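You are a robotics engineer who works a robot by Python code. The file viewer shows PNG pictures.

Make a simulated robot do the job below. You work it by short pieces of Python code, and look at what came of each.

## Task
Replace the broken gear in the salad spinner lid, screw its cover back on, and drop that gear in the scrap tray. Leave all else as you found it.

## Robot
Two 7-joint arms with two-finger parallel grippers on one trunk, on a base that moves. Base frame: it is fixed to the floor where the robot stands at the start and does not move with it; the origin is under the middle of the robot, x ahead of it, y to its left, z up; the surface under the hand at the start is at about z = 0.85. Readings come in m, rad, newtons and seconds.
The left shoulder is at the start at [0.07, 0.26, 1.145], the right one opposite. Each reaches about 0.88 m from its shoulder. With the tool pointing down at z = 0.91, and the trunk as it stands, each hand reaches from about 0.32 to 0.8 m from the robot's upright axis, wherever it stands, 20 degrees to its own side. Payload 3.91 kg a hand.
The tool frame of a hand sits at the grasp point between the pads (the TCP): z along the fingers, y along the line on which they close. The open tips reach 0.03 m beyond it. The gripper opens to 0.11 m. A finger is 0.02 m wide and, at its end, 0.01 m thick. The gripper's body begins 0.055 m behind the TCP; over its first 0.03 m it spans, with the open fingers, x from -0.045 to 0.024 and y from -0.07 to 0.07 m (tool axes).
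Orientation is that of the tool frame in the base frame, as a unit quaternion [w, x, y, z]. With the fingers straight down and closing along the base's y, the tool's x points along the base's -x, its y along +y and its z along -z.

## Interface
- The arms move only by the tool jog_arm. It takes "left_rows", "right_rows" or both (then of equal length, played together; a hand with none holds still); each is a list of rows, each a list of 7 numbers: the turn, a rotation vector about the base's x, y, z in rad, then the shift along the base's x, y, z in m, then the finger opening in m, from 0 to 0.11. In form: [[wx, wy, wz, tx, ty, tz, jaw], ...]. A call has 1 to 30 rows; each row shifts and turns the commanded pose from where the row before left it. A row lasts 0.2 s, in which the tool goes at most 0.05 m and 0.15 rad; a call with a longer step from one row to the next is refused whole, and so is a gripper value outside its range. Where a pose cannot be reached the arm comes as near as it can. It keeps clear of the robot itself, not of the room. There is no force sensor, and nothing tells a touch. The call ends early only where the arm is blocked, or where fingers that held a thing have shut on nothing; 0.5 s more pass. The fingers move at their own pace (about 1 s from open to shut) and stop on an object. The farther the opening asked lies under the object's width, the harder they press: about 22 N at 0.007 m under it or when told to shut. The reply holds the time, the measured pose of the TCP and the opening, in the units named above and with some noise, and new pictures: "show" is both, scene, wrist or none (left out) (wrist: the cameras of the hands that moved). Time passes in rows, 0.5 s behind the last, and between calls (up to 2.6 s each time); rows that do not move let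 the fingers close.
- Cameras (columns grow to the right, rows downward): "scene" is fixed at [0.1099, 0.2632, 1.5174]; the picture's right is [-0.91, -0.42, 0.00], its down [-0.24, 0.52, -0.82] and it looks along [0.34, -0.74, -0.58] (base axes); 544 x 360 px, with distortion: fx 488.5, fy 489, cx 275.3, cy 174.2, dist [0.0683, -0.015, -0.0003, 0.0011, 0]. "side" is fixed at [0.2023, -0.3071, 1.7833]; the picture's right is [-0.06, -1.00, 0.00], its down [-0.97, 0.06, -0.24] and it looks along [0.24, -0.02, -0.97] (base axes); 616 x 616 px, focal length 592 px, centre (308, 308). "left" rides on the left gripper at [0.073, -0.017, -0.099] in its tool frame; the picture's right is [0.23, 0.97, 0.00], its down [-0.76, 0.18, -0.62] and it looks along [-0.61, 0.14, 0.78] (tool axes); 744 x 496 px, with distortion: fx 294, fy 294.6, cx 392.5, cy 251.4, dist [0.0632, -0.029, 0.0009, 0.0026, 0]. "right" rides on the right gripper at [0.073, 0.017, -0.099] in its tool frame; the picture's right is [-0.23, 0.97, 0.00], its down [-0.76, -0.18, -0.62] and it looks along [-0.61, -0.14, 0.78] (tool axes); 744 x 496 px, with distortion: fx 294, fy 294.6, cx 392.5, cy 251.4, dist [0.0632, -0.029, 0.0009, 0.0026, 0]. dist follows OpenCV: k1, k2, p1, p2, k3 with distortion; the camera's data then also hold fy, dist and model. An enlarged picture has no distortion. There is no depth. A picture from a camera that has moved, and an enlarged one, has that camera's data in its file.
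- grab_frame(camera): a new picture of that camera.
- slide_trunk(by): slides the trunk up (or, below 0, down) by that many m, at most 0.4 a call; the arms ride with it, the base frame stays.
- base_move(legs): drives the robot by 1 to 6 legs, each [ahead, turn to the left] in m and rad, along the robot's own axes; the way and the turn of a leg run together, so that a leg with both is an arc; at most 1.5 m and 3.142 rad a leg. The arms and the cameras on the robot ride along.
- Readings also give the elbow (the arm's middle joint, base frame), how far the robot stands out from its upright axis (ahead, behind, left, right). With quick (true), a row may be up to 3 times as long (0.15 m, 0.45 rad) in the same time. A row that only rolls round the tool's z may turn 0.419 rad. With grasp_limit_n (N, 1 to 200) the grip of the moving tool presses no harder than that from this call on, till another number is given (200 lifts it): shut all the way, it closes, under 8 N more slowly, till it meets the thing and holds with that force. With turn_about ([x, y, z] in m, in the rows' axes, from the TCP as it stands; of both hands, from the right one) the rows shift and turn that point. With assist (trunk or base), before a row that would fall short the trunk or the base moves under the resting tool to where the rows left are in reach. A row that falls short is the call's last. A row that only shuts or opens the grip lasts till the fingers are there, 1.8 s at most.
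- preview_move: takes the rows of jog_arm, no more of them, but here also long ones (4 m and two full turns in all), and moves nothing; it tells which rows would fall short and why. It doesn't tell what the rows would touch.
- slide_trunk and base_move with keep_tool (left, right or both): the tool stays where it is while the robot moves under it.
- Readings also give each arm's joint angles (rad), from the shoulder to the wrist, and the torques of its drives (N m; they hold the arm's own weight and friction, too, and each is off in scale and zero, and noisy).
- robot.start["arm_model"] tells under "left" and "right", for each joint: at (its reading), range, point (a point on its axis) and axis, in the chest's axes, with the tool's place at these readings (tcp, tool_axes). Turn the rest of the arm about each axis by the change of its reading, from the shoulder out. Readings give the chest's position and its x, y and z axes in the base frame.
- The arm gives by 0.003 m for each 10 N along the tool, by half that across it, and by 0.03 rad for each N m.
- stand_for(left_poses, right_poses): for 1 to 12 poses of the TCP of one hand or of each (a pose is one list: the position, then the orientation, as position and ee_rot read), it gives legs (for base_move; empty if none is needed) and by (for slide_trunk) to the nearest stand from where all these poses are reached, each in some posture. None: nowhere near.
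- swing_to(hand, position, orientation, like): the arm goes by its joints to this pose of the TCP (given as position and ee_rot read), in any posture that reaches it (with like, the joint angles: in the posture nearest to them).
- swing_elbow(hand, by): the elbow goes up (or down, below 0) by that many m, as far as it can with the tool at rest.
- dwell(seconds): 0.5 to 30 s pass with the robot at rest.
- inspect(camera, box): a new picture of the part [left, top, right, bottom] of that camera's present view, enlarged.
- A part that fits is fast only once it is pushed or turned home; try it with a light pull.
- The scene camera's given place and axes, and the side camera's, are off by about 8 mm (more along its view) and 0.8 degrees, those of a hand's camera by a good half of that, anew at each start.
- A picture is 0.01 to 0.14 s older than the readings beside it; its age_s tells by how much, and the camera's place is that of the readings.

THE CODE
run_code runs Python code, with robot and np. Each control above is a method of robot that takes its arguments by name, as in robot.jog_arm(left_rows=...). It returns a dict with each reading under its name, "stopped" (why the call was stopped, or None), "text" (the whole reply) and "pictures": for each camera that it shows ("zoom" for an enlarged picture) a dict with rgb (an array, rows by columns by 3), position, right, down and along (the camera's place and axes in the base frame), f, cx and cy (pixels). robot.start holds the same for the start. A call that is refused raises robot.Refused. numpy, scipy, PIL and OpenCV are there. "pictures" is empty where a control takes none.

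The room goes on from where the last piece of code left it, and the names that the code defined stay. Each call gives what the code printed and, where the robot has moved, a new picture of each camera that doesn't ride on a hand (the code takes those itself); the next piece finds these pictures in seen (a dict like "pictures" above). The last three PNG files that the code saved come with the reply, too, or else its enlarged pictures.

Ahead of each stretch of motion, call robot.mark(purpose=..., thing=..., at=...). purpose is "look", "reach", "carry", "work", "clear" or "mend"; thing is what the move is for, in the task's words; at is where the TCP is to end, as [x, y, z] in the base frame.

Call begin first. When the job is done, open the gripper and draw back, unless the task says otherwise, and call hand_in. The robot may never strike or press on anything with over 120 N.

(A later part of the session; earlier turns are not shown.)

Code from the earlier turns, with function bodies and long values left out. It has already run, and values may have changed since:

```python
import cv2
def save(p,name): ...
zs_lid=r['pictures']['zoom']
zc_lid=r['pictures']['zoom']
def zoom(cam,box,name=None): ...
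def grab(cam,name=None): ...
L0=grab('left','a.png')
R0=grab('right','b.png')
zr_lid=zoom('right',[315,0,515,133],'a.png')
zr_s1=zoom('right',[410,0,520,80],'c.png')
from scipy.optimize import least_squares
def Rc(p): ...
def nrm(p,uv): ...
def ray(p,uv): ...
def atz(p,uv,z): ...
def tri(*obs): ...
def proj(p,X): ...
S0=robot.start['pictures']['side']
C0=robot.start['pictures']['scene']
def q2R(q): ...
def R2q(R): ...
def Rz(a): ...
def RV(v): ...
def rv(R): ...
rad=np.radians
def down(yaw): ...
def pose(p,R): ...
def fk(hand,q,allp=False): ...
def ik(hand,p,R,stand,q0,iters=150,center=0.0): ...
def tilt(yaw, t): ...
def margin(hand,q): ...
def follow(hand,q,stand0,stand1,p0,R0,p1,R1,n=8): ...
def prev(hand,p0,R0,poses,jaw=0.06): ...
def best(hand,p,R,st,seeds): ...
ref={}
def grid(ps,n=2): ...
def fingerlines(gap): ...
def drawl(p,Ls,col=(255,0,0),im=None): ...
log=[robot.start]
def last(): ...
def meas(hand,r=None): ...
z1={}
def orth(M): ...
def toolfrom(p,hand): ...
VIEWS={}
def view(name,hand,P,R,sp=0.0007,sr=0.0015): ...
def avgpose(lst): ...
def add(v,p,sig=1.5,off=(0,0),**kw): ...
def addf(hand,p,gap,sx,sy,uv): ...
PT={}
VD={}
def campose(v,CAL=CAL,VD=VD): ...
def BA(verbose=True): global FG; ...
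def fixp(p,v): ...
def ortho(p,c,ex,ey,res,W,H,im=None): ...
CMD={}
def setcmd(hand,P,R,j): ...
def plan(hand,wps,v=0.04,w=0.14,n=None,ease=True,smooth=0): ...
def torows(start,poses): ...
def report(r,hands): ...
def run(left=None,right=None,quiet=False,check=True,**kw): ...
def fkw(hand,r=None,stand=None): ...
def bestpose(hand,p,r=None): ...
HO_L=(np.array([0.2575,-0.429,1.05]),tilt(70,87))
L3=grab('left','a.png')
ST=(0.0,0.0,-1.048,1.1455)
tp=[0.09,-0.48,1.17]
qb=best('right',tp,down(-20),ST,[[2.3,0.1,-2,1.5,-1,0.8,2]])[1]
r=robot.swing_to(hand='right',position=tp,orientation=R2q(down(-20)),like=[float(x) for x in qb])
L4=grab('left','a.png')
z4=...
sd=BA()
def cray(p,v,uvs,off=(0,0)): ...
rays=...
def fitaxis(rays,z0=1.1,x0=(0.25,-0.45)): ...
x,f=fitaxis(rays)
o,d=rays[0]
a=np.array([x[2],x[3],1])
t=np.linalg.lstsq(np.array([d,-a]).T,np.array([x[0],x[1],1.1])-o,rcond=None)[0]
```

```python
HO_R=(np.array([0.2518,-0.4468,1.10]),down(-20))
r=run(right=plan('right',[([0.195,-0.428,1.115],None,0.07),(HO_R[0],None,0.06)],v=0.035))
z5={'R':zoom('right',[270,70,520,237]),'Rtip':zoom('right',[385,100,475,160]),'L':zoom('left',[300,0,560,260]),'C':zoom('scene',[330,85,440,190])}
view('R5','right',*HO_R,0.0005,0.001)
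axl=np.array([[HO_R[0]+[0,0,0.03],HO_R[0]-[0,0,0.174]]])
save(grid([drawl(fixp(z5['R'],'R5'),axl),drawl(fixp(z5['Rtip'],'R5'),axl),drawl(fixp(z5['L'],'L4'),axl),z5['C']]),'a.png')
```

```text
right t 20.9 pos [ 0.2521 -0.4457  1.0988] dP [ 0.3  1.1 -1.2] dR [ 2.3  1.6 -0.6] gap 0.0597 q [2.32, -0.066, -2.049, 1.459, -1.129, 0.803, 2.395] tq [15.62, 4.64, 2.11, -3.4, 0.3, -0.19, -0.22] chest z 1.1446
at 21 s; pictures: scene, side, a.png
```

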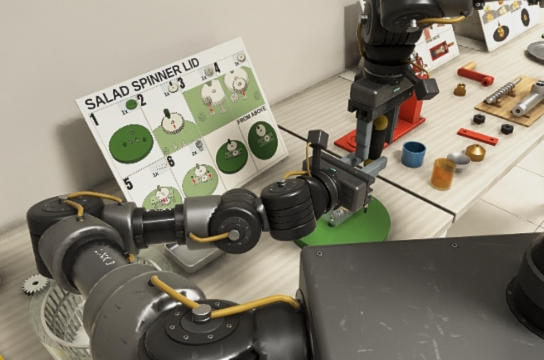

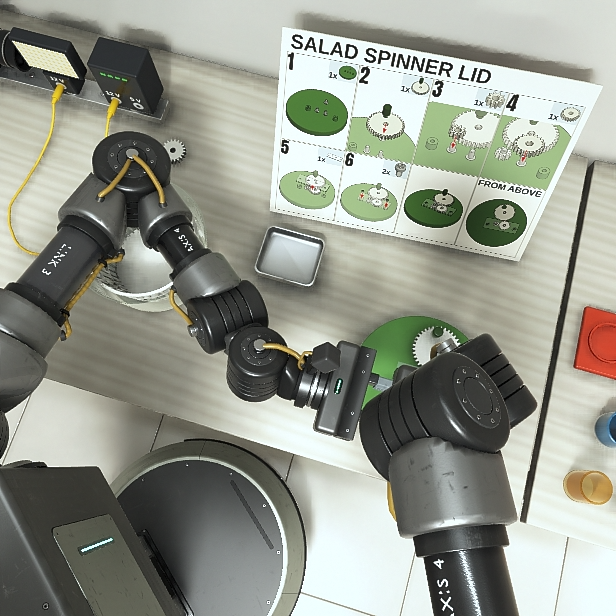

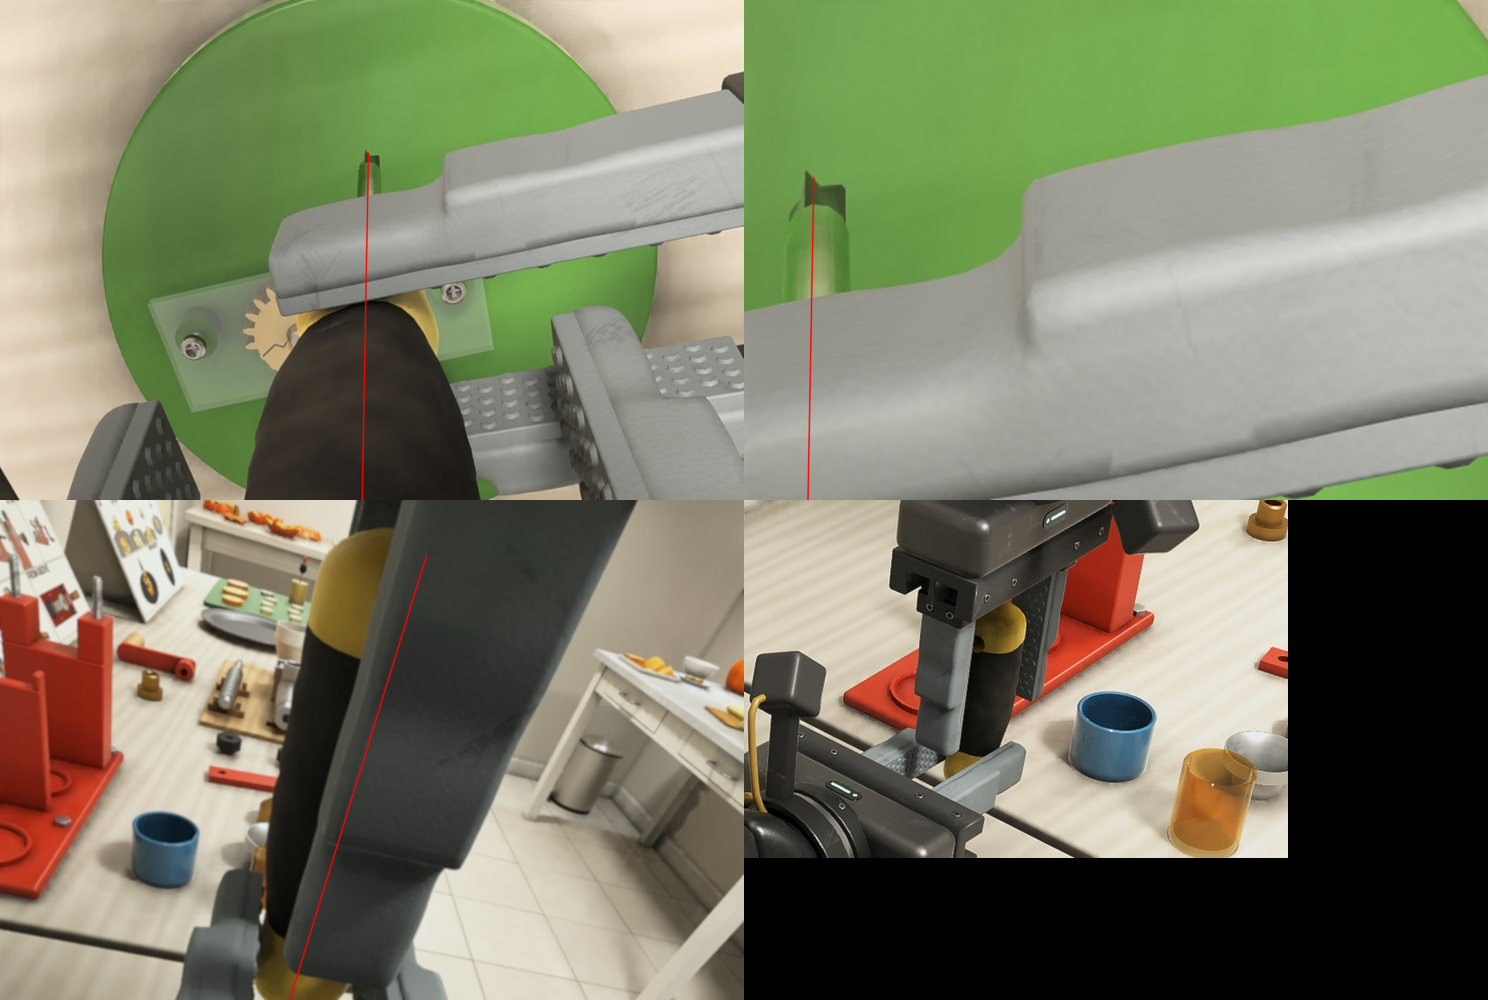

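```python
z5['Rs']=zoom('right',[305,150,455,250])
fl=fingerlines(0.061)@HO_R[1].T+HO_R[0]
z5['C2']=zoom('scene',[350,110,410,170])
save(grid([drawl(fixp(z5['L'],'L4'),fl),drawl(fixp(z5['C2'],'scene'),fl),z5['Rs']]),'a.png')
for k in('s1','s2','c3','c4','c1'):print(k,proj(fixp(z5['Rs'],'R5'),PT[k]))
```

```text
s1 [576.3403  87.222 ]
s2 [143.6735 182.4323]
c3 [ 70.6665 107.5259]
c4 [143.6526 285.421 ]
c1 [643.7793 180.0358]
at 21 s; pictures: a.png
```

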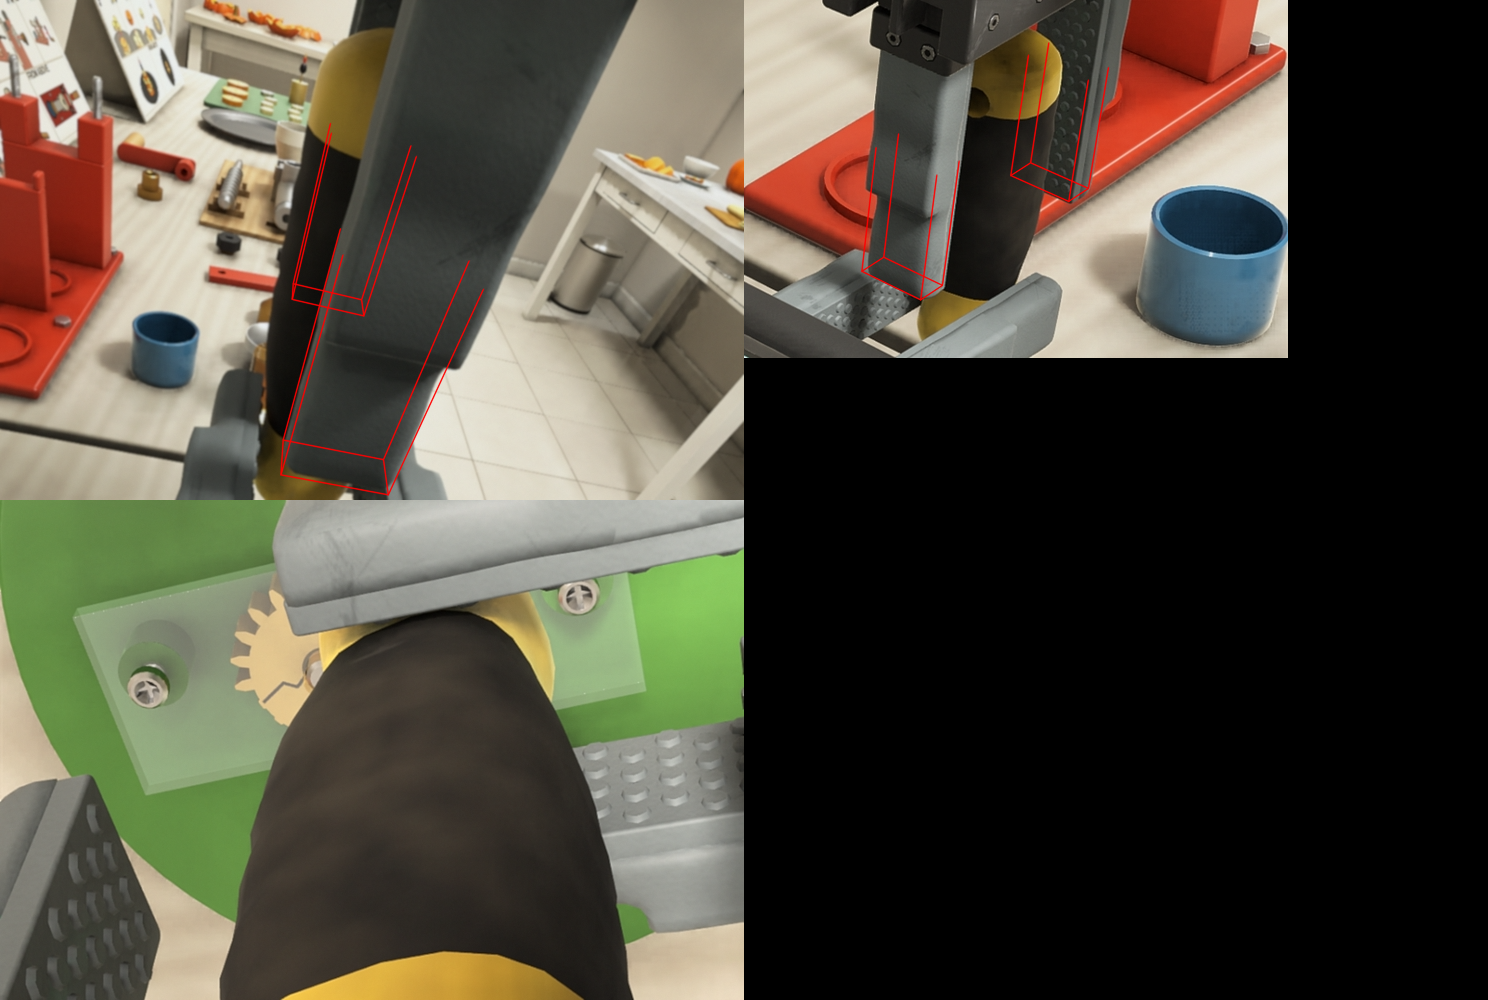

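```python
view('R5','right',*HO_R,0.0006,0.003)
add('R5',z5['Rs'],off=(0,500),s1=(579,598),s2=(149,691),c3=(74,617),c4=(147,795),c1=(646,690))
r=run(right=[[HO_R[0],HO_R[1],0.0]])
z6={'R0':zoom('right',[270,70,520,237]),'t0':zoom('right',[350,95,440,155])}
robot.mark(purpose='clear',thing='screwdriver',at=[0.283,-0.359,1.05])
r=run(left=[[HO_L[0],HO_L[1],0.06]]+plan([HO_L[0],HO_L[1],0.06],[(HO_L[0]-0.075*tilt(70,90)[:,2],None,0.08)],v=0.035))
report(r,['right'])
z6['R']=zoom('right',[270,70,520,237]);z6['t']=zoom('right',[350,95,440,155]);L6=grab('left')
save(grid([z6['R0'],z6['R'],z6['t'],L6]),'a.png')
```

```text
right t 21.9 pos [ 0.2523 -0.4469  1.0995] dP [ 0.5 -0.1 -0.5] dR [ 2.3  1.6 -0.6] gap 0.0289 q [2.318, -0.066, -2.046, 1.461, -1.129, 0.801, 2.398] tq [16.22, 4.0, 2.14, -3.24, 0.02, 0.1, -0.27] chest z 1.1446
Traceback (most recent call last):
  File "code30", line 7, in <module>
    r=run(left=[[HO_L[0],HO_L[1],0.06]]+plan([HO_L[0],HO_L[1],0.06],[(HO_L[0]-0.075*tilt(70,90)[:,2],None,0.08)],v=0.035))
  File "code19", line 38, in run
    if 'every row is in reach' not in pr['text']: raise RuntimeError('preview: '+pr['text'])
                                                  ^^^^^^^^^^^^^^^^^^^^^^^^^^^^^^^^^^^^^^^^^^
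RuntimeError: preview: left hand would fall short: row 5 (row 5: joint 4 at its end (1 is at the shoulder); short by 0.004 m and 0.0 rad; the last pose is in reach with the trunk moved by 0.05 m; with assist the robot looks for a place from which the rows are in reach)
at 22 s; pictures: scene, side, 201_zoom.png, 202_zoom.png
```

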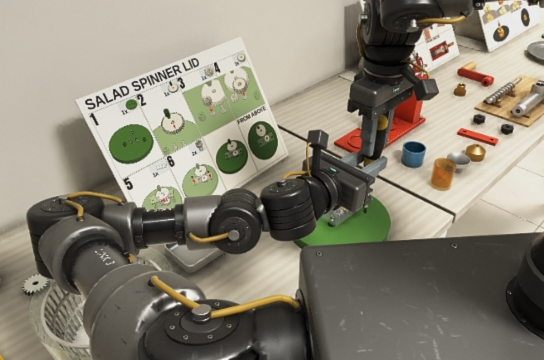

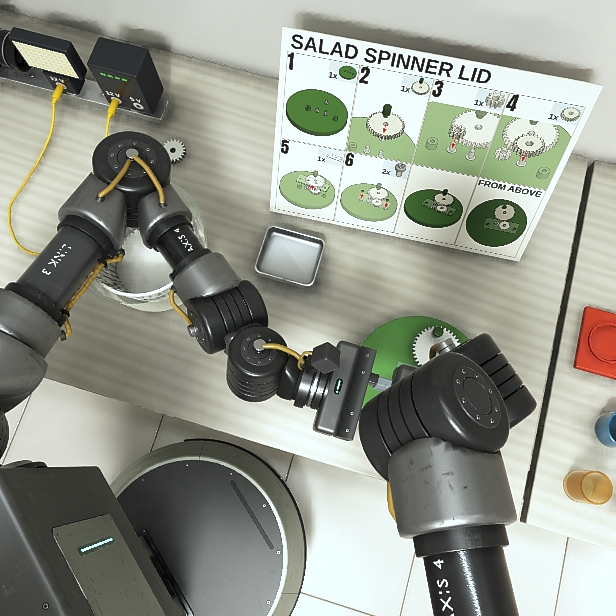

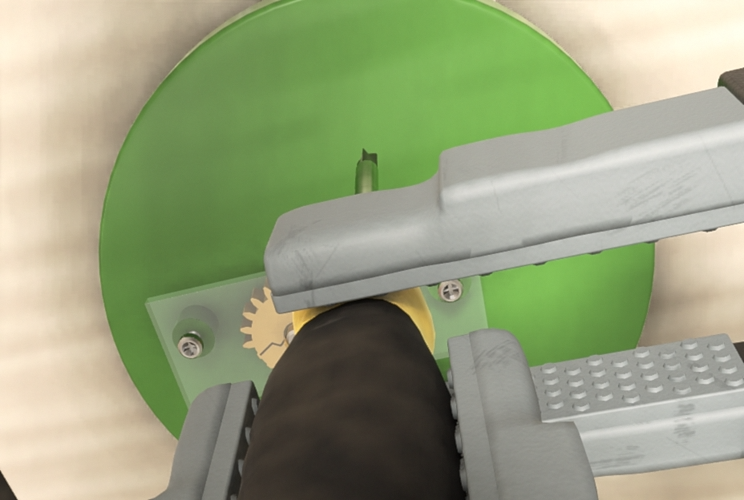

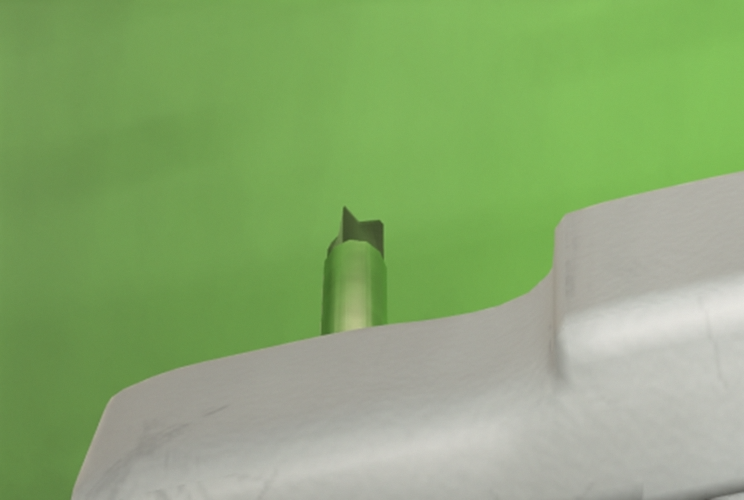

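```python
sd=BA(False)
def circle(c,r,z,n=72):
    a=np.linspace(0,2*np.pi,n+1);P=np.c_[c[0]+r*np.cos(a),c[1]+r*np.sin(a),np.full(n+1,z)];return np.stack([P[:-1],P[1:]],1)
def greenhull(p):
    im=p['rgb'].astype(int);m=((im[...,1]-im[...,0]>12)&(im[...,1]-im[...,2]>20)).astype(np.uint8)
    m=cv2.morphologyEx(m,cv2.MORPH_OPEN,np.ones((3,3),np.uint8))
    cs,_=cv2.findContours(m,cv2.RETR_EXTERNAL,cv2.CHAIN_APPROX_NONE);c=max(cs,key=cv2.contourArea);return cv2.convexHull(c)[:,0].astype(float)
vs_=[(fixp(ref['side_lid'],'side')),(fixp(ref['scene_lid'],'scene'))];hs=[greenhull(p) for p in vs_]
ang=np.linspace(0,2*np.pi,48,endpoint=False);dirs=np.c_[np.cos(ang),np.sin(ang)]
def res(x):
    out=[]
    for p,h in zip(vs_,hs):
        uv=proj(p,np.r_[circle(x[:2],x[2],x[3])[:,0],circle(x[:2],x[2],x[4])[:,0]]);out.append((uv@dirs.T).max(0)-(h@dirs.T).max(0))
    return np.concatenate(out)
s=least_squares(res,[0.305,-0.483,0.1,0.871,0.85],x_scale=1e-3,loss='soft_l1');print(s.x,np.std(s.fun))
LID=s.x
for k in('s1','s2','pinS','pinM','pinB','c1','c2','c3','c4'):print(k,PT[k])
ims=[]
for p,v in((zc_lid,'scene'),(z1['R_lid'],'R1'),(z4['L_s2'],'L4'),(z4['R_lid'],'R4')):
    Ls=np.concatenate([circle(PT[k],0.009,z) for k in('s1','s2') for z in(0.871,0.885)]+[circle(LID[:2],LID[2],0.871)])
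    ims.append(drawl(fixp(p,v),Ls))
save(grid(ims),'a.png')
```

```text
[ 0.3112 -0.4817  0.1047  0.8712  0.8541] 1.8048232185613386
s1 [ 0.3136 -0.4519  0.893 ]
s2 [ 0.2801 -0.5439  0.893 ]
pinS [ 0.3113 -0.4817  0.8876]
pinM [ 0.3008 -0.5103  0.8876]
pinB [ 0.3571 -0.512   0.8849]
c1 [ 0.3425 -0.4507  0.8891]
c2 [ 0.2996 -0.4352  0.8891]
c3 [ 0.2588 -0.5477  0.8888]
c4 [ 0.3019 -0.5634  0.8889]
at 22 s; pictures: a.png
```

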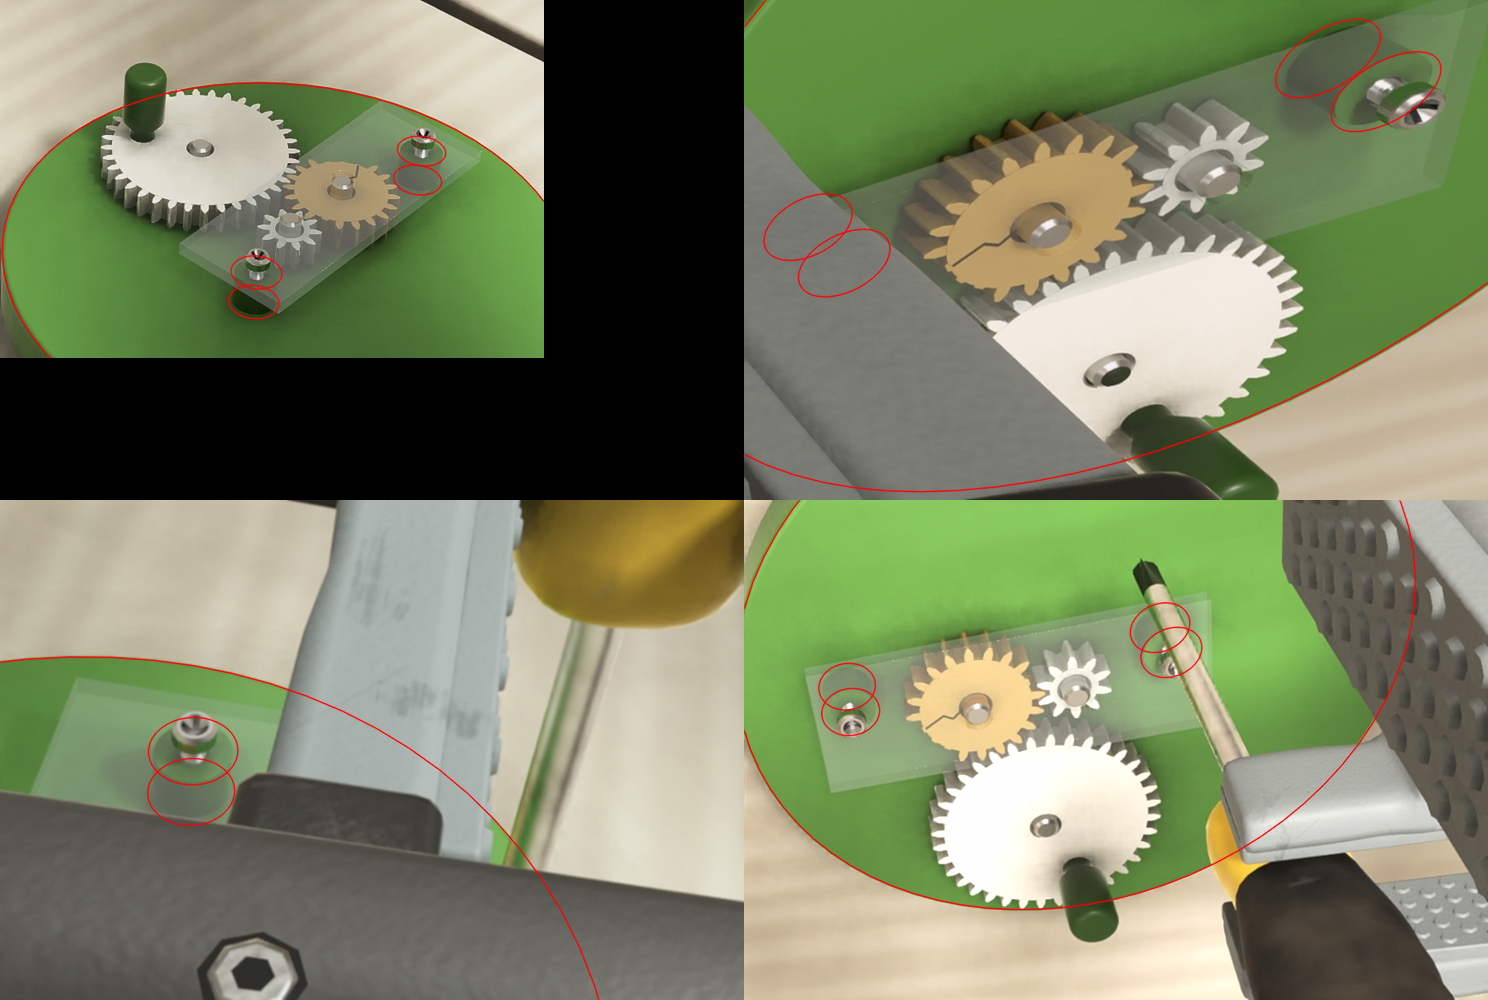

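```python
def steadypose(press,dirn=55,t=52,d=0.066):
    R=tilt(dirn,t);c=np.array([0.3113+d*np.cos(rad(dirn)),-0.4817+d*np.sin(rad(dirn)),0.8715-press])
    return c-R@np.array([-0.0097,0,0.0297]),R
SP=steadypose(-0.006)
robot.mark(purpose='reach',thing='salad spinner lid',at=[float(x) for x in steadypose(0)[0]])
r=run(left=[[HO_L[0],HO_L[1],0.09]]+plan([HO_L[0],HO_L[1],0.09],[(HO_L[0]-0.045*tilt(70,90)[:,2]+[0.008,-0.003,0],None,None),(SP[0]+[0.0,0.012,0.05],tilt(57,55),None),(SP[0],SP[1],None)],v=0.035))
report(r,['right']);print(r['left_elbow'])
z6['R']=zoom('right',[270,70,520,237]);z6['t']=zoom('right',[350,95,440,155]);L6=grab('left');z6['C']=zoom('scene',[300,170,400,240])
save(grid([z6['C'],z6['R'],z6['t'],L6]),'a.png')
```

```text
left t 25.3 pos [ 0.3611 -0.412   0.9014] dP [ 1.9  1.4 -2. ] dR [ 7.3 -4.7  3. ] gap 0.0903 q [1.529, 0.778, -1.813, 2.012, -0.428, -0.159, -1.627] tq [24.54, 0.52, 10.35, 2.01, 2.33, 0.07, 0.08] chest z 1.145
right t 25.3 pos [ 0.2523 -0.4469  1.0996] dP [ 0.5 -0.1 -0.4] dR [ 2.3  1.6 -0.6] gap 0.0289 q [2.318, -0.066, -2.047, 1.459, -1.129, 0.801, 2.396] tq [15.65, 5.1, 1.53, -3.34, 0.09, -0.11, -0.32] chest z 1.145
[0.6169, -0.0588, 1.1258]
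at 25 s; pictures: scene, side, a.png
```

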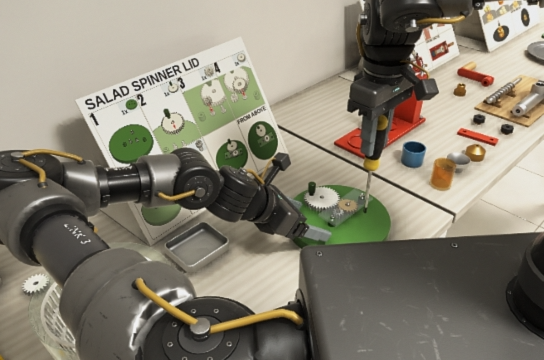

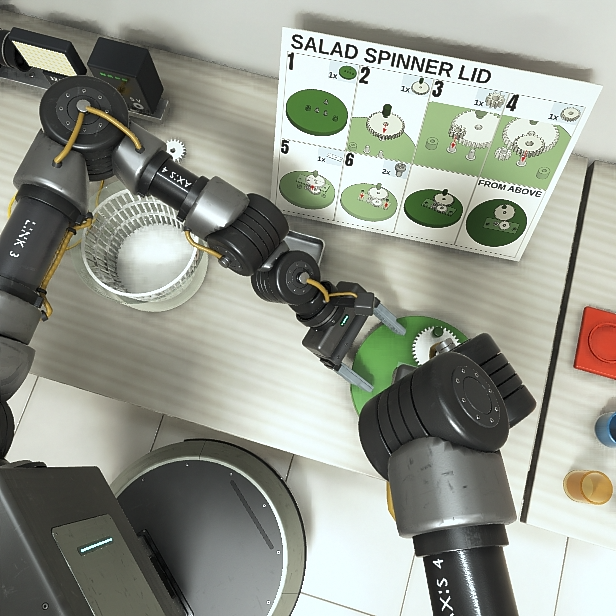

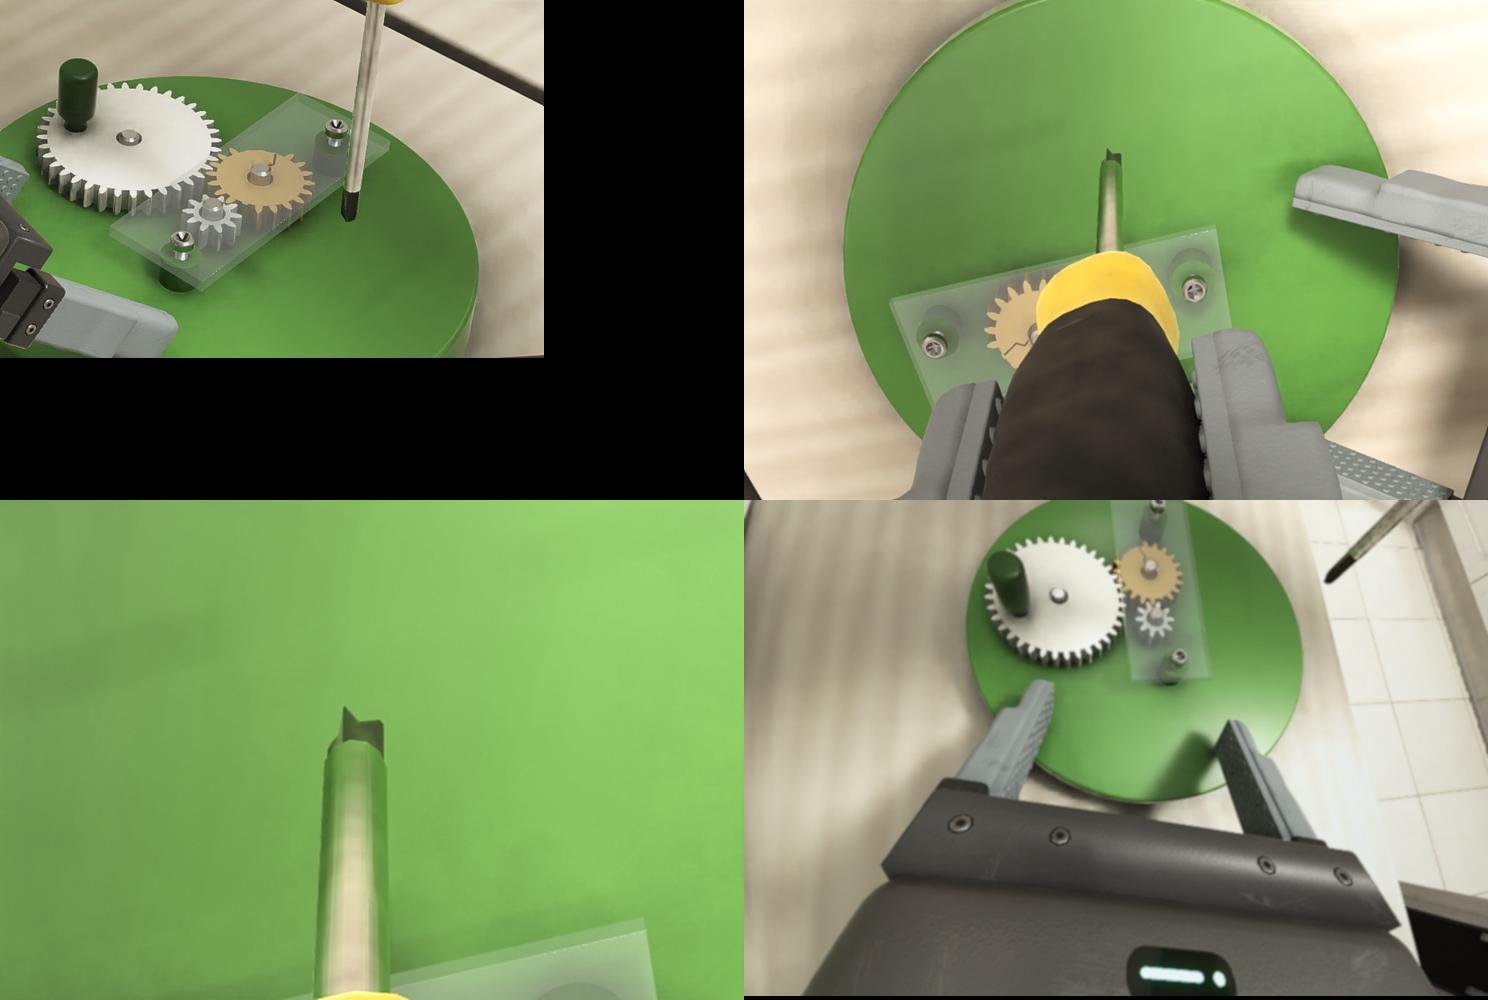

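```python
z6['Lt']=zoom('left',[565,30,655,90]);z6['Ll']=zoom('left',[290,0,490,190]);z6['Ls']=zoom('left',[385,105,485,190]);z6['Ct']=zoom('scene',[348,190,384,216]);z6['Rs']=zoom('right',[305,150,455,250])
save(grid([z6['Lt'],z6['Ll'],z6['Ls'],z6['Ct']]),'a.png')
ims=[]
for p,v,k in((zs_lid,'side','s1'),(zr_s1,'R0','s1'),(zs_lid,'side','s2'),(zr_lid,'R0','s2')):
    im=ortho(fixp(p,v),PT[k],[1,0,0],[0,-1,0],0.00003,370,370);cv2.line(im,(185,0),(185,370),(255,0,0));cv2.line(im,(0,185),(370,185),(255,0,0));ims.append(im)
save(grid(ims,4),'b.png')
```

```text
at 25 s; pictures: a.png, b.png
```

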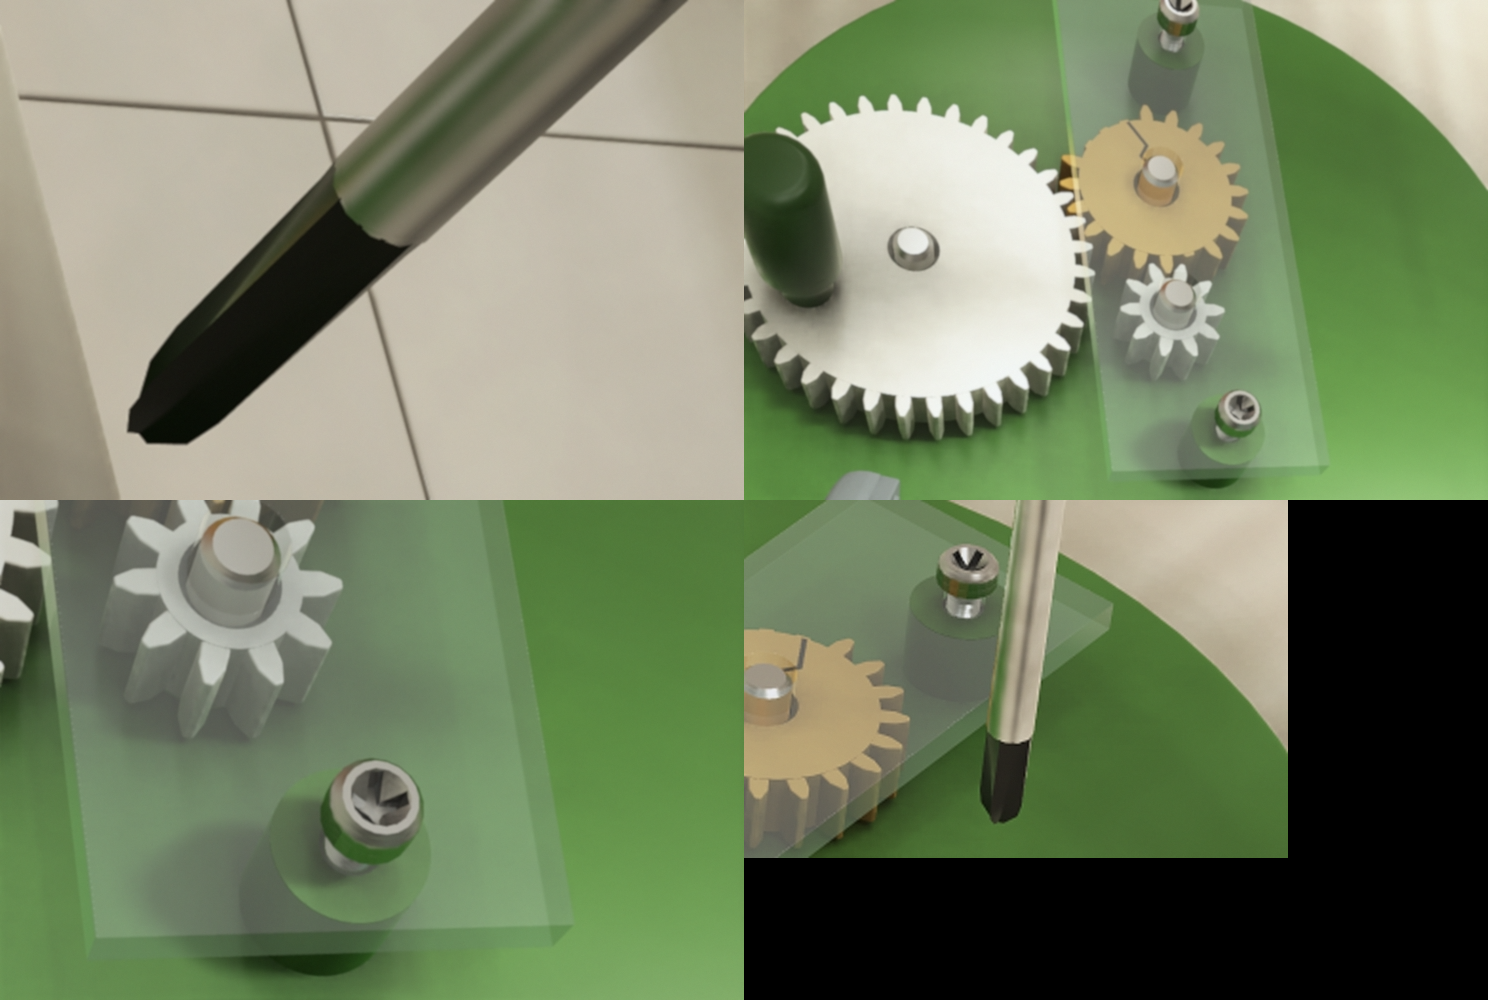

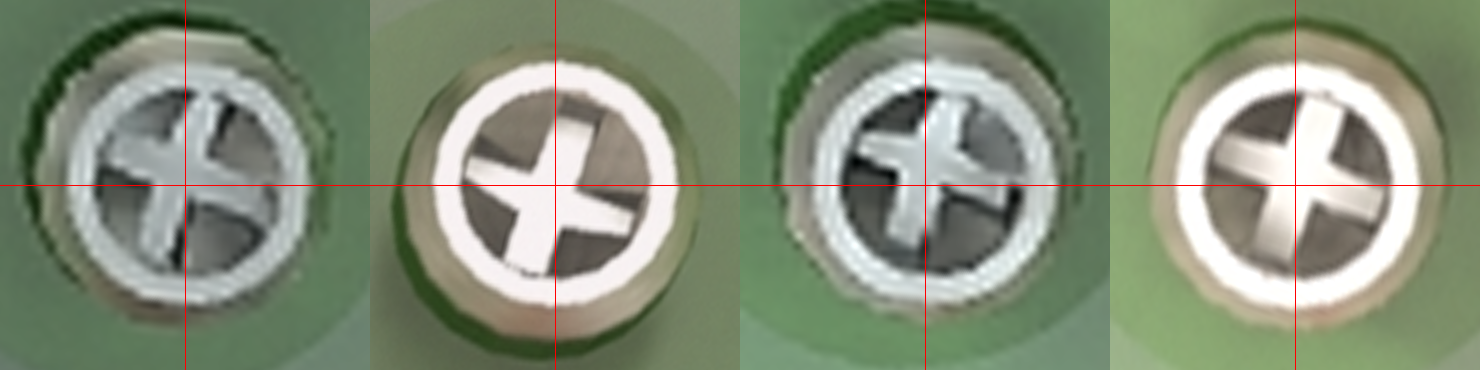

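```python
view('L6','left',*avgpose([toolfrom(L6,'left'),meas('left'),(CMD['left'][0],meas('left')[1])]),0.0007,0.002)
view('R6','right',*HO_R,0.0006,0.003)
add('L6',z6['Ll'],off=(744,0),s1=(1241,407),pinS=(1179,294),pinM=(1161,168),pinB=(913,241),c1=(1112,471),c2=(1330,465))
add('L6',z6['Ls'],off=(0,500),sig=2,s1=(380,798),pinS=(242,548),c1=(96,937),c2=(574,924))
add('L6',z6['Lt'],sig=3,t6=(138,432));add('scene',z6['Ct'],off=(744,500),sig=2,t6=(1000,820),k6=(1009,735),s2=(968,560),c3=(1113,604))
o,d=cray(z6['Lt'],'L6',[(334,166),(412,245)]);add('L6',z6['Lt'],sig=3,k6=tuple(proj(fixp(z6['Lt'],'L6'),o+d*0.2)))
add('R6',z6['t'],sig=3,k6=(356,268))
save(z6['Rs'],'a.png')
```

```text
at 25 s; pictures: a.png
```

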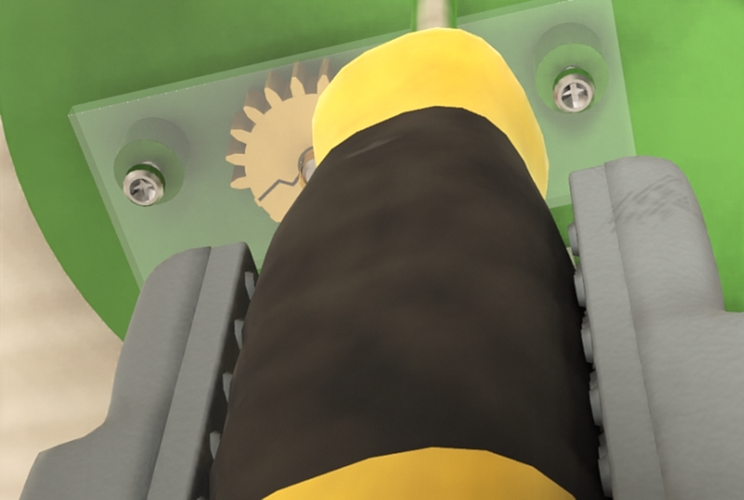

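```python
add('R6',z6['Rs'],s1=(574,94),s2=(143,188),c3=(68,114))
sd=BA()
for k in ('t6','k6','s1','s2'): print(k,PT[k],np.round(sd[k]*1e3,1))
def toolpose(v):
    h,P,R,_,_=VIEWS[v];d=VD.get(v,np.zeros(6));return P+d[:3],RV(d[3:])@R
P,R=toolpose('R6');TIP=R.T@(PT['t6']-P);KK=R.T@(PT['k6']-P);print('TIP',TIP,KK,'vs cmd',HO_R[1].T@(PT['t6']-HO_R[0]))
P,R=toolpose('L6');print([P+R@np.array([-0.0097,s*0.047,0.0297]) for s in(-1,1)])
```

```text
rms 0.4548511056000135 FG [0.0097 0.0296 0.0007] finger res [-0.1  0.1 -0.2 -1.4 -0.3 -0.2  0.4  0.9 -0.1 -0.1  0.8 -0.2 -0.3 -0.   0.1  0.5 -0.2  0.6 -0.1 -0.8  0.5  0.2]
scene [ 0.2 -4.6  4.5 -9.1 -0.5 -2.9] +- [1.7 1.8 1.6 1.8 1.6 1.3]
side [ 2.   0.7  8.3  8.9 -4.3  0.6] +- [2.2 2.3 1.4 2.5 2.4 1.2]
left [ 9.1 -4.  -4.9 -6.4 -1.4 -2. ] +- [0.4 0.3 0.6 1.7 1.5 1.1]
right [-2.4  1.   6.6 -5.2 -7.3 -2.4] +- [0.4 0.3 0.5 1.9 1.8 1.2]
L0 [-0.  -0.2  0.3 -0.5 -0.1 -0.2]
L1 [ 1.2  0.1 -0.1 -0.5 -0.1  0.9]
L2 [-0.1 -0.  -0.1 -0.   0.1  0.3]
L4 [ 0.4  0.1 -0.1 -0.  -0.2 -0.1]
L6 [-0.6  0.6 -0.1  0.4  0.3  0.1]
R0 [-0.9 -0.8  0.2 -0.6  0.5  0.3]
R1 [ 0.  -0.3 -0.1 -0.6  0.4 -0.7]
R4 [ 0.5  0.   0.3 -0.3 -0.9  0.1]
R5 [-0.7  0.1 -0.2  0.8  4.5 -0.1]
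R6 [-0.3  0.2 -0.2  2.3  1.   0.8]
outl []
t6 [ 0.2511 -0.4466  0.9268] [0.5 0.5 0.7]
k6 [ 0.2514 -0.4465  0.9422] [0.4 0.4 0.7]
s1 [ 0.3139 -0.4522  0.8927] [0.4 0.4 0.7]
s2 [ 0.2804 -0.5442  0.8927] [0.4 0.5 0.7]
TIP [ 0.0001 -0.0005  0.173 ] [-0.0001 -0.0003  0.1576] vs cmd [ 0.0007 -0.0001  0.1732]
[array([ 0.3886, -0.4537,  0.8765]), array([ 0.3114, -0.4   ,  0.8765])]
at 25 s; pictures: none, as the robot has not moved
```

```python
TL=0.1732
robot.mark(purpose='reach',thing='first cover screw',at=[0.3139,-0.4522,1.063])
SPress=(SP[0]-[0,0,0.0072],SP[1])
a=PT['s1']+[0.0003,0,TL]
r=run(left=plan('left',[(SPress[0],None,None)],n=4),right=plan('right',[(a+[0,0,0.018],down(-31.5),None),(a+[0,0,0.004],None,None)],v=0.02,smooth=1))
def zc_at(cam,v,X,w):
    base={'scene':C0,'side':S0,'left':L0,'right':R0}[cam]
    u=proj(fixp(base,v),np.array(X,float));H,W=base['rgb'].shape[:2];h=w*H/W
    x0=min(max(u[0]-w/2,0),W-w);y0=min(max(u[1]-h/2,0),H-h)
    return zoom(cam,[int(round(x)) for x in(x0,y0,x0+w,y0+h)])
z7={'L':zc_at('left','L6',PT['s1']+[0,0,0.006],110),'C':zc_at('scene','scene',PT['s1']+[0,0,0.005],30),'R':zoom('right',[350,95,440,155]),'Ll':zoom('left',[290,0,490,190])}
save(grid(list(z7.values())),'a.png')
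```

```text
left t 26.9 pos [ 0.3598 -0.4127  0.8988] dP [0.6 0.7 2.6] dR [ 3.6 -1.6  3.8] gap 0.0903 q [1.515, 0.777, -1.813, 2.004, -0.414, -0.159, -1.642] tq [21.35, 0.52, 8.77, 1.43, 1.15, 0.13, -0.19] chest z 1.145
right t 26.9 pos [ 0.3138 -0.4523  1.0699] dP [-0.4 -0.1  0. ] dR [2.5 1.4 6.9] gap 0.0289 q [2.211, -0.253, -2.117, 1.15, -1.166, 0.85, 2.471] tq [17.75, 6.03, 1.29, -3.15, 0.18, -0.1, -0.29] chest z 1.145
at 27 s; pictures: scene, side, a.png
```

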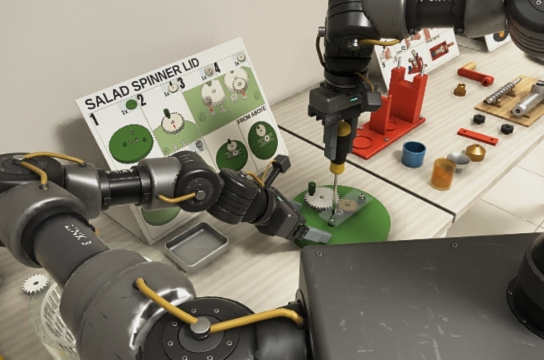

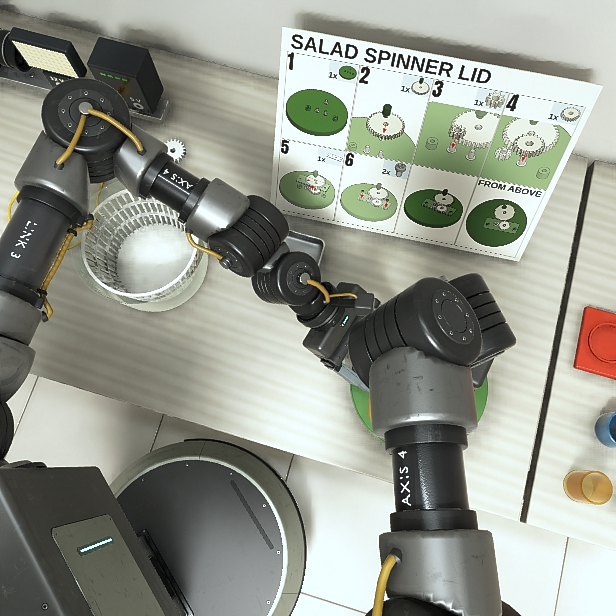

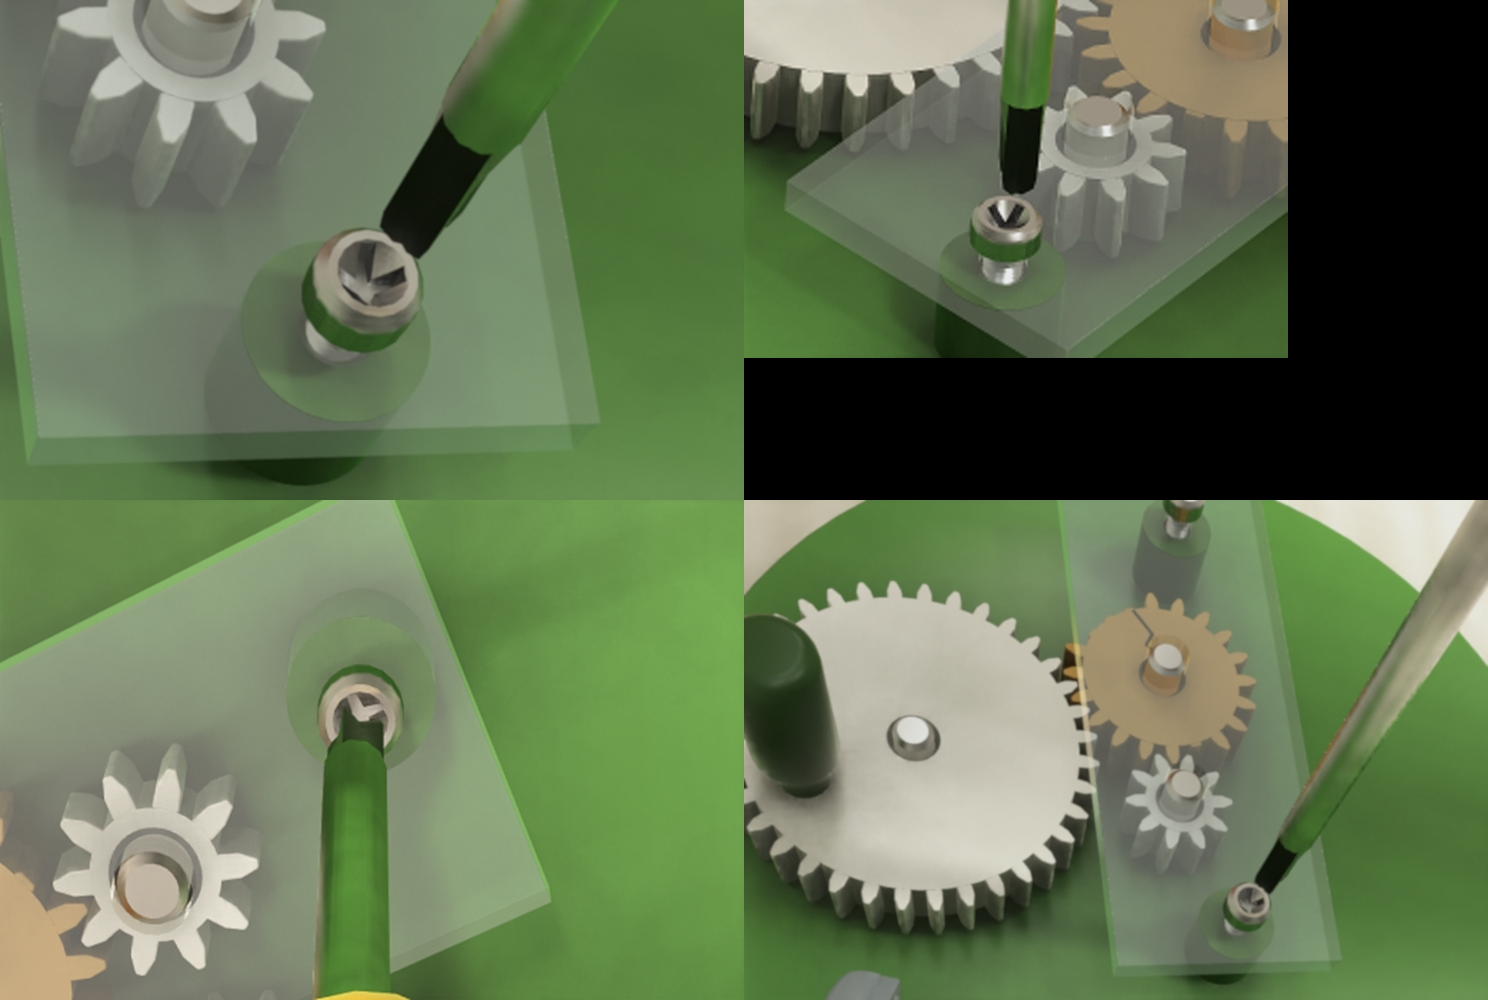

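```python
view('L7','left',SP[0]-[0,0,0.005],meas('left')[1],0.001,0.003)
view('R7','right',CMD['right'][0],CMD['right'][1],0.0006,0.004)
add('L7',z7['L'],sig=2,s1=(372,269),c1=(38,437),c2=(601,422),k7=(478,134));add('L7',z7['L'],sig=5,t7=(397,243))
add('L7',z7['Ll'],off=(744,500),s1=(1252,900),pinS=(1187,784),pinM=(1168,656),pinB=(913,730),c1=(1117,965),c2=(1342,959))
add('scene',z7['C'],off=(744,0),sig=2,s1=(1007,212),t7=(1018,191),k7=(1023,101),pinS=(1099,110),c1=(788,180))
add('R7',z7['R'],off=(0,500),sig=2,s1=(361,714),pinS=(151,894),c1=(551,903),k7=(356,768))
sd=BA(False)
print(PT['t7']-PT['s1'],PT['k7']-PT['s1'],VD['R7'],VD['L7']);P,R=toolpose('R7');print(R.T@(PT['t7']-P))
```

```text
[-0.001  -0.0003  0.0037] [-0.0007  0.0006  0.0188] [-0.0004  0.0003 -0.0005  0.0023  0.0041  0.0007] [ 0.0005 -0.0004 -0.0004  0.0012 -0.0008  0.0003]
[-0.0003 -0.0009  0.1727]
at 27 s; pictures: none, as the robot has not moved
```

```python
A1=CMD['right'][0]+[0.0009,0.0001,-0.0037]   # command for tip at the level of the head's top
robot.mark(purpose='work',thing='first cover screw',at=[float(x) for x in A1-[0,0,0.0037]])
r=run(right=[[A1+[0,0,0.0015],CMD['right'][1],0.0],[A1-[0,0,0.001],CMD['right'][1],0.0],[A1-[0,0,0.0025],CMD['right'][1],0.0],[A1-[0,0,0.0037],CMD['right'][1],0.0]])
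def look(k,Lv='L7',name='a.png',dz=0.0):
    z={'L':zc_at('left',Lv,PT[k]+[0,0,0.006+dz],110),'C':zc_at('scene','scene',PT[k]+[0,0,0.005+dz],30),'R':zoom('right',[350,95,440,155])}
    if name: save(np.hstack([z['L']['rgb'][:,122:622],np.pad(z['C']['rgb'][:,22:522],((0,500-z['C']['rgb'].shape[0]),(0,0),(0,0))),z['R']['rgb'][:,122:622]]),name)
    return z
z8=look('s1')
```

```text
right t 27.9 pos [ 0.3148 -0.4518  1.0635] dP [-0.3  0.3  1. ] dR [ 0.5  1.9 -3.2] gap 0.0289 q [2.197, -0.257, -2.115, 1.148, -1.168, 0.836, 2.482] tq [16.84, 5.59, 1.23, -3.37, 0.31, 0.12, -0.4] chest z 1.145
at 28 s; pictures: scene, side, a.png
```

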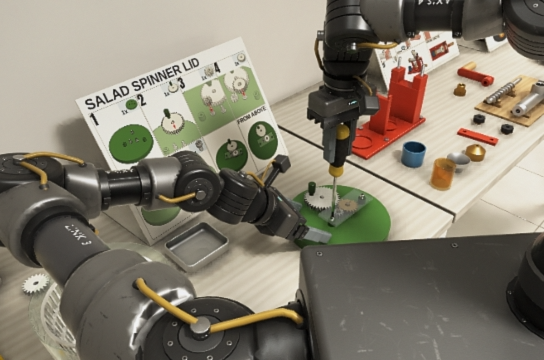

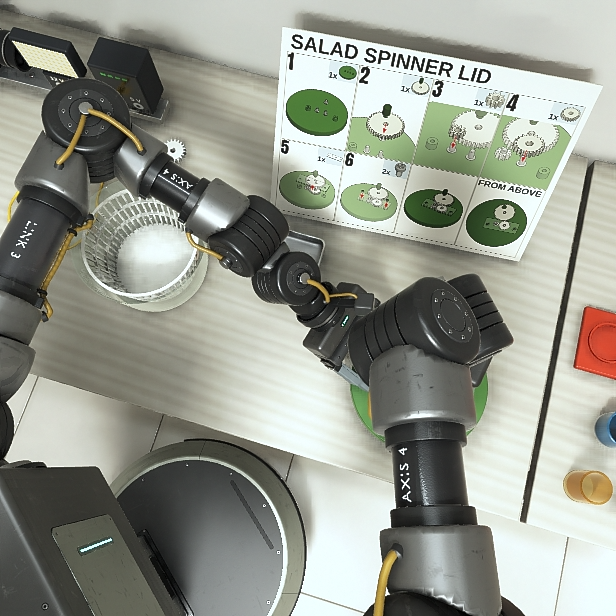

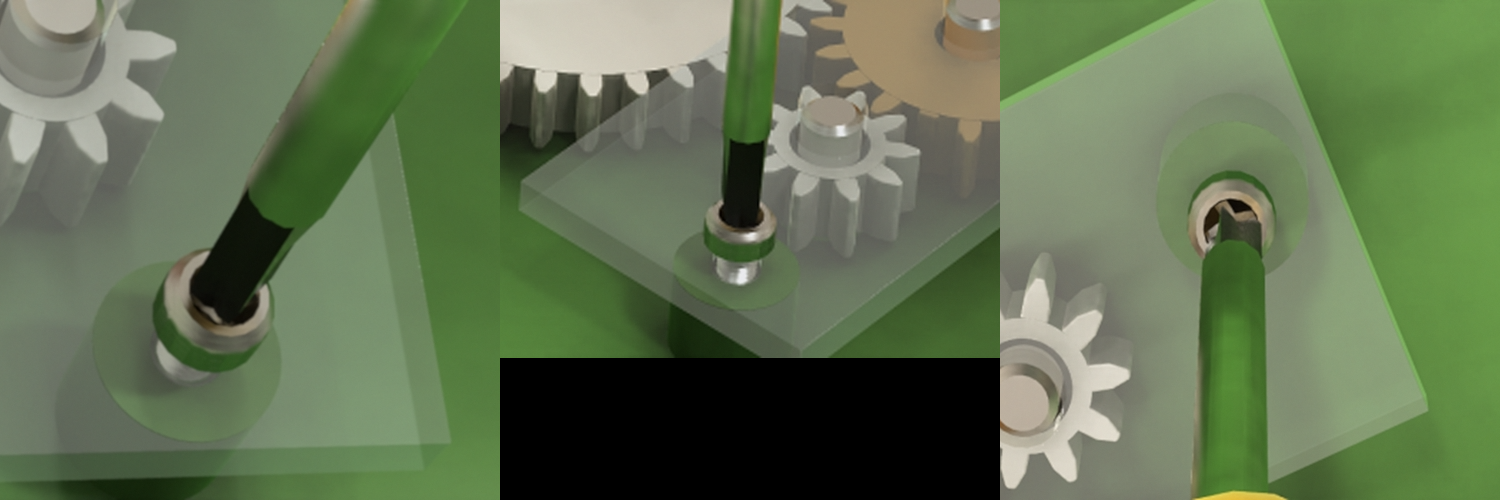

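```python
def roll(P0,y0,y1,dz=0.0,step=0.14):
    n=int(np.ceil(abs(rad(y1-y0))/step));return [[np.array(P0)+[0,0,dz*i/n],down(y0+(y1-y0)*i/n),0.0] for i in range(1,n+1)]
zb=zoom('right',[372,108,417,138])
Pp=A1-[0,0,0.0047]
r=run(right=[[Pp,down(-31.5),0.0]]+roll(Pp,-31.5,58.5))
z9=look('s1');zb2=zoom('right',[372,108,417,138]);save(grid([zb,zb2]),'b.png')
```

```text
right t 30.8 pos [ 0.3146 -0.4526  1.0622] dP [-0.5 -0.5  0.7] dR [ 3.3  6.4 -1.6] gap 0.0289 q [2.271, -0.272, -2.264, 1.223, -0.913, 0.925, 1.072] tq [17.13, 5.42, 0.47, -4.33, 0.23, -0.33, -0.29] chest z 1.1448
at 31 s; pictures: scene, side, a.png, b.png
```

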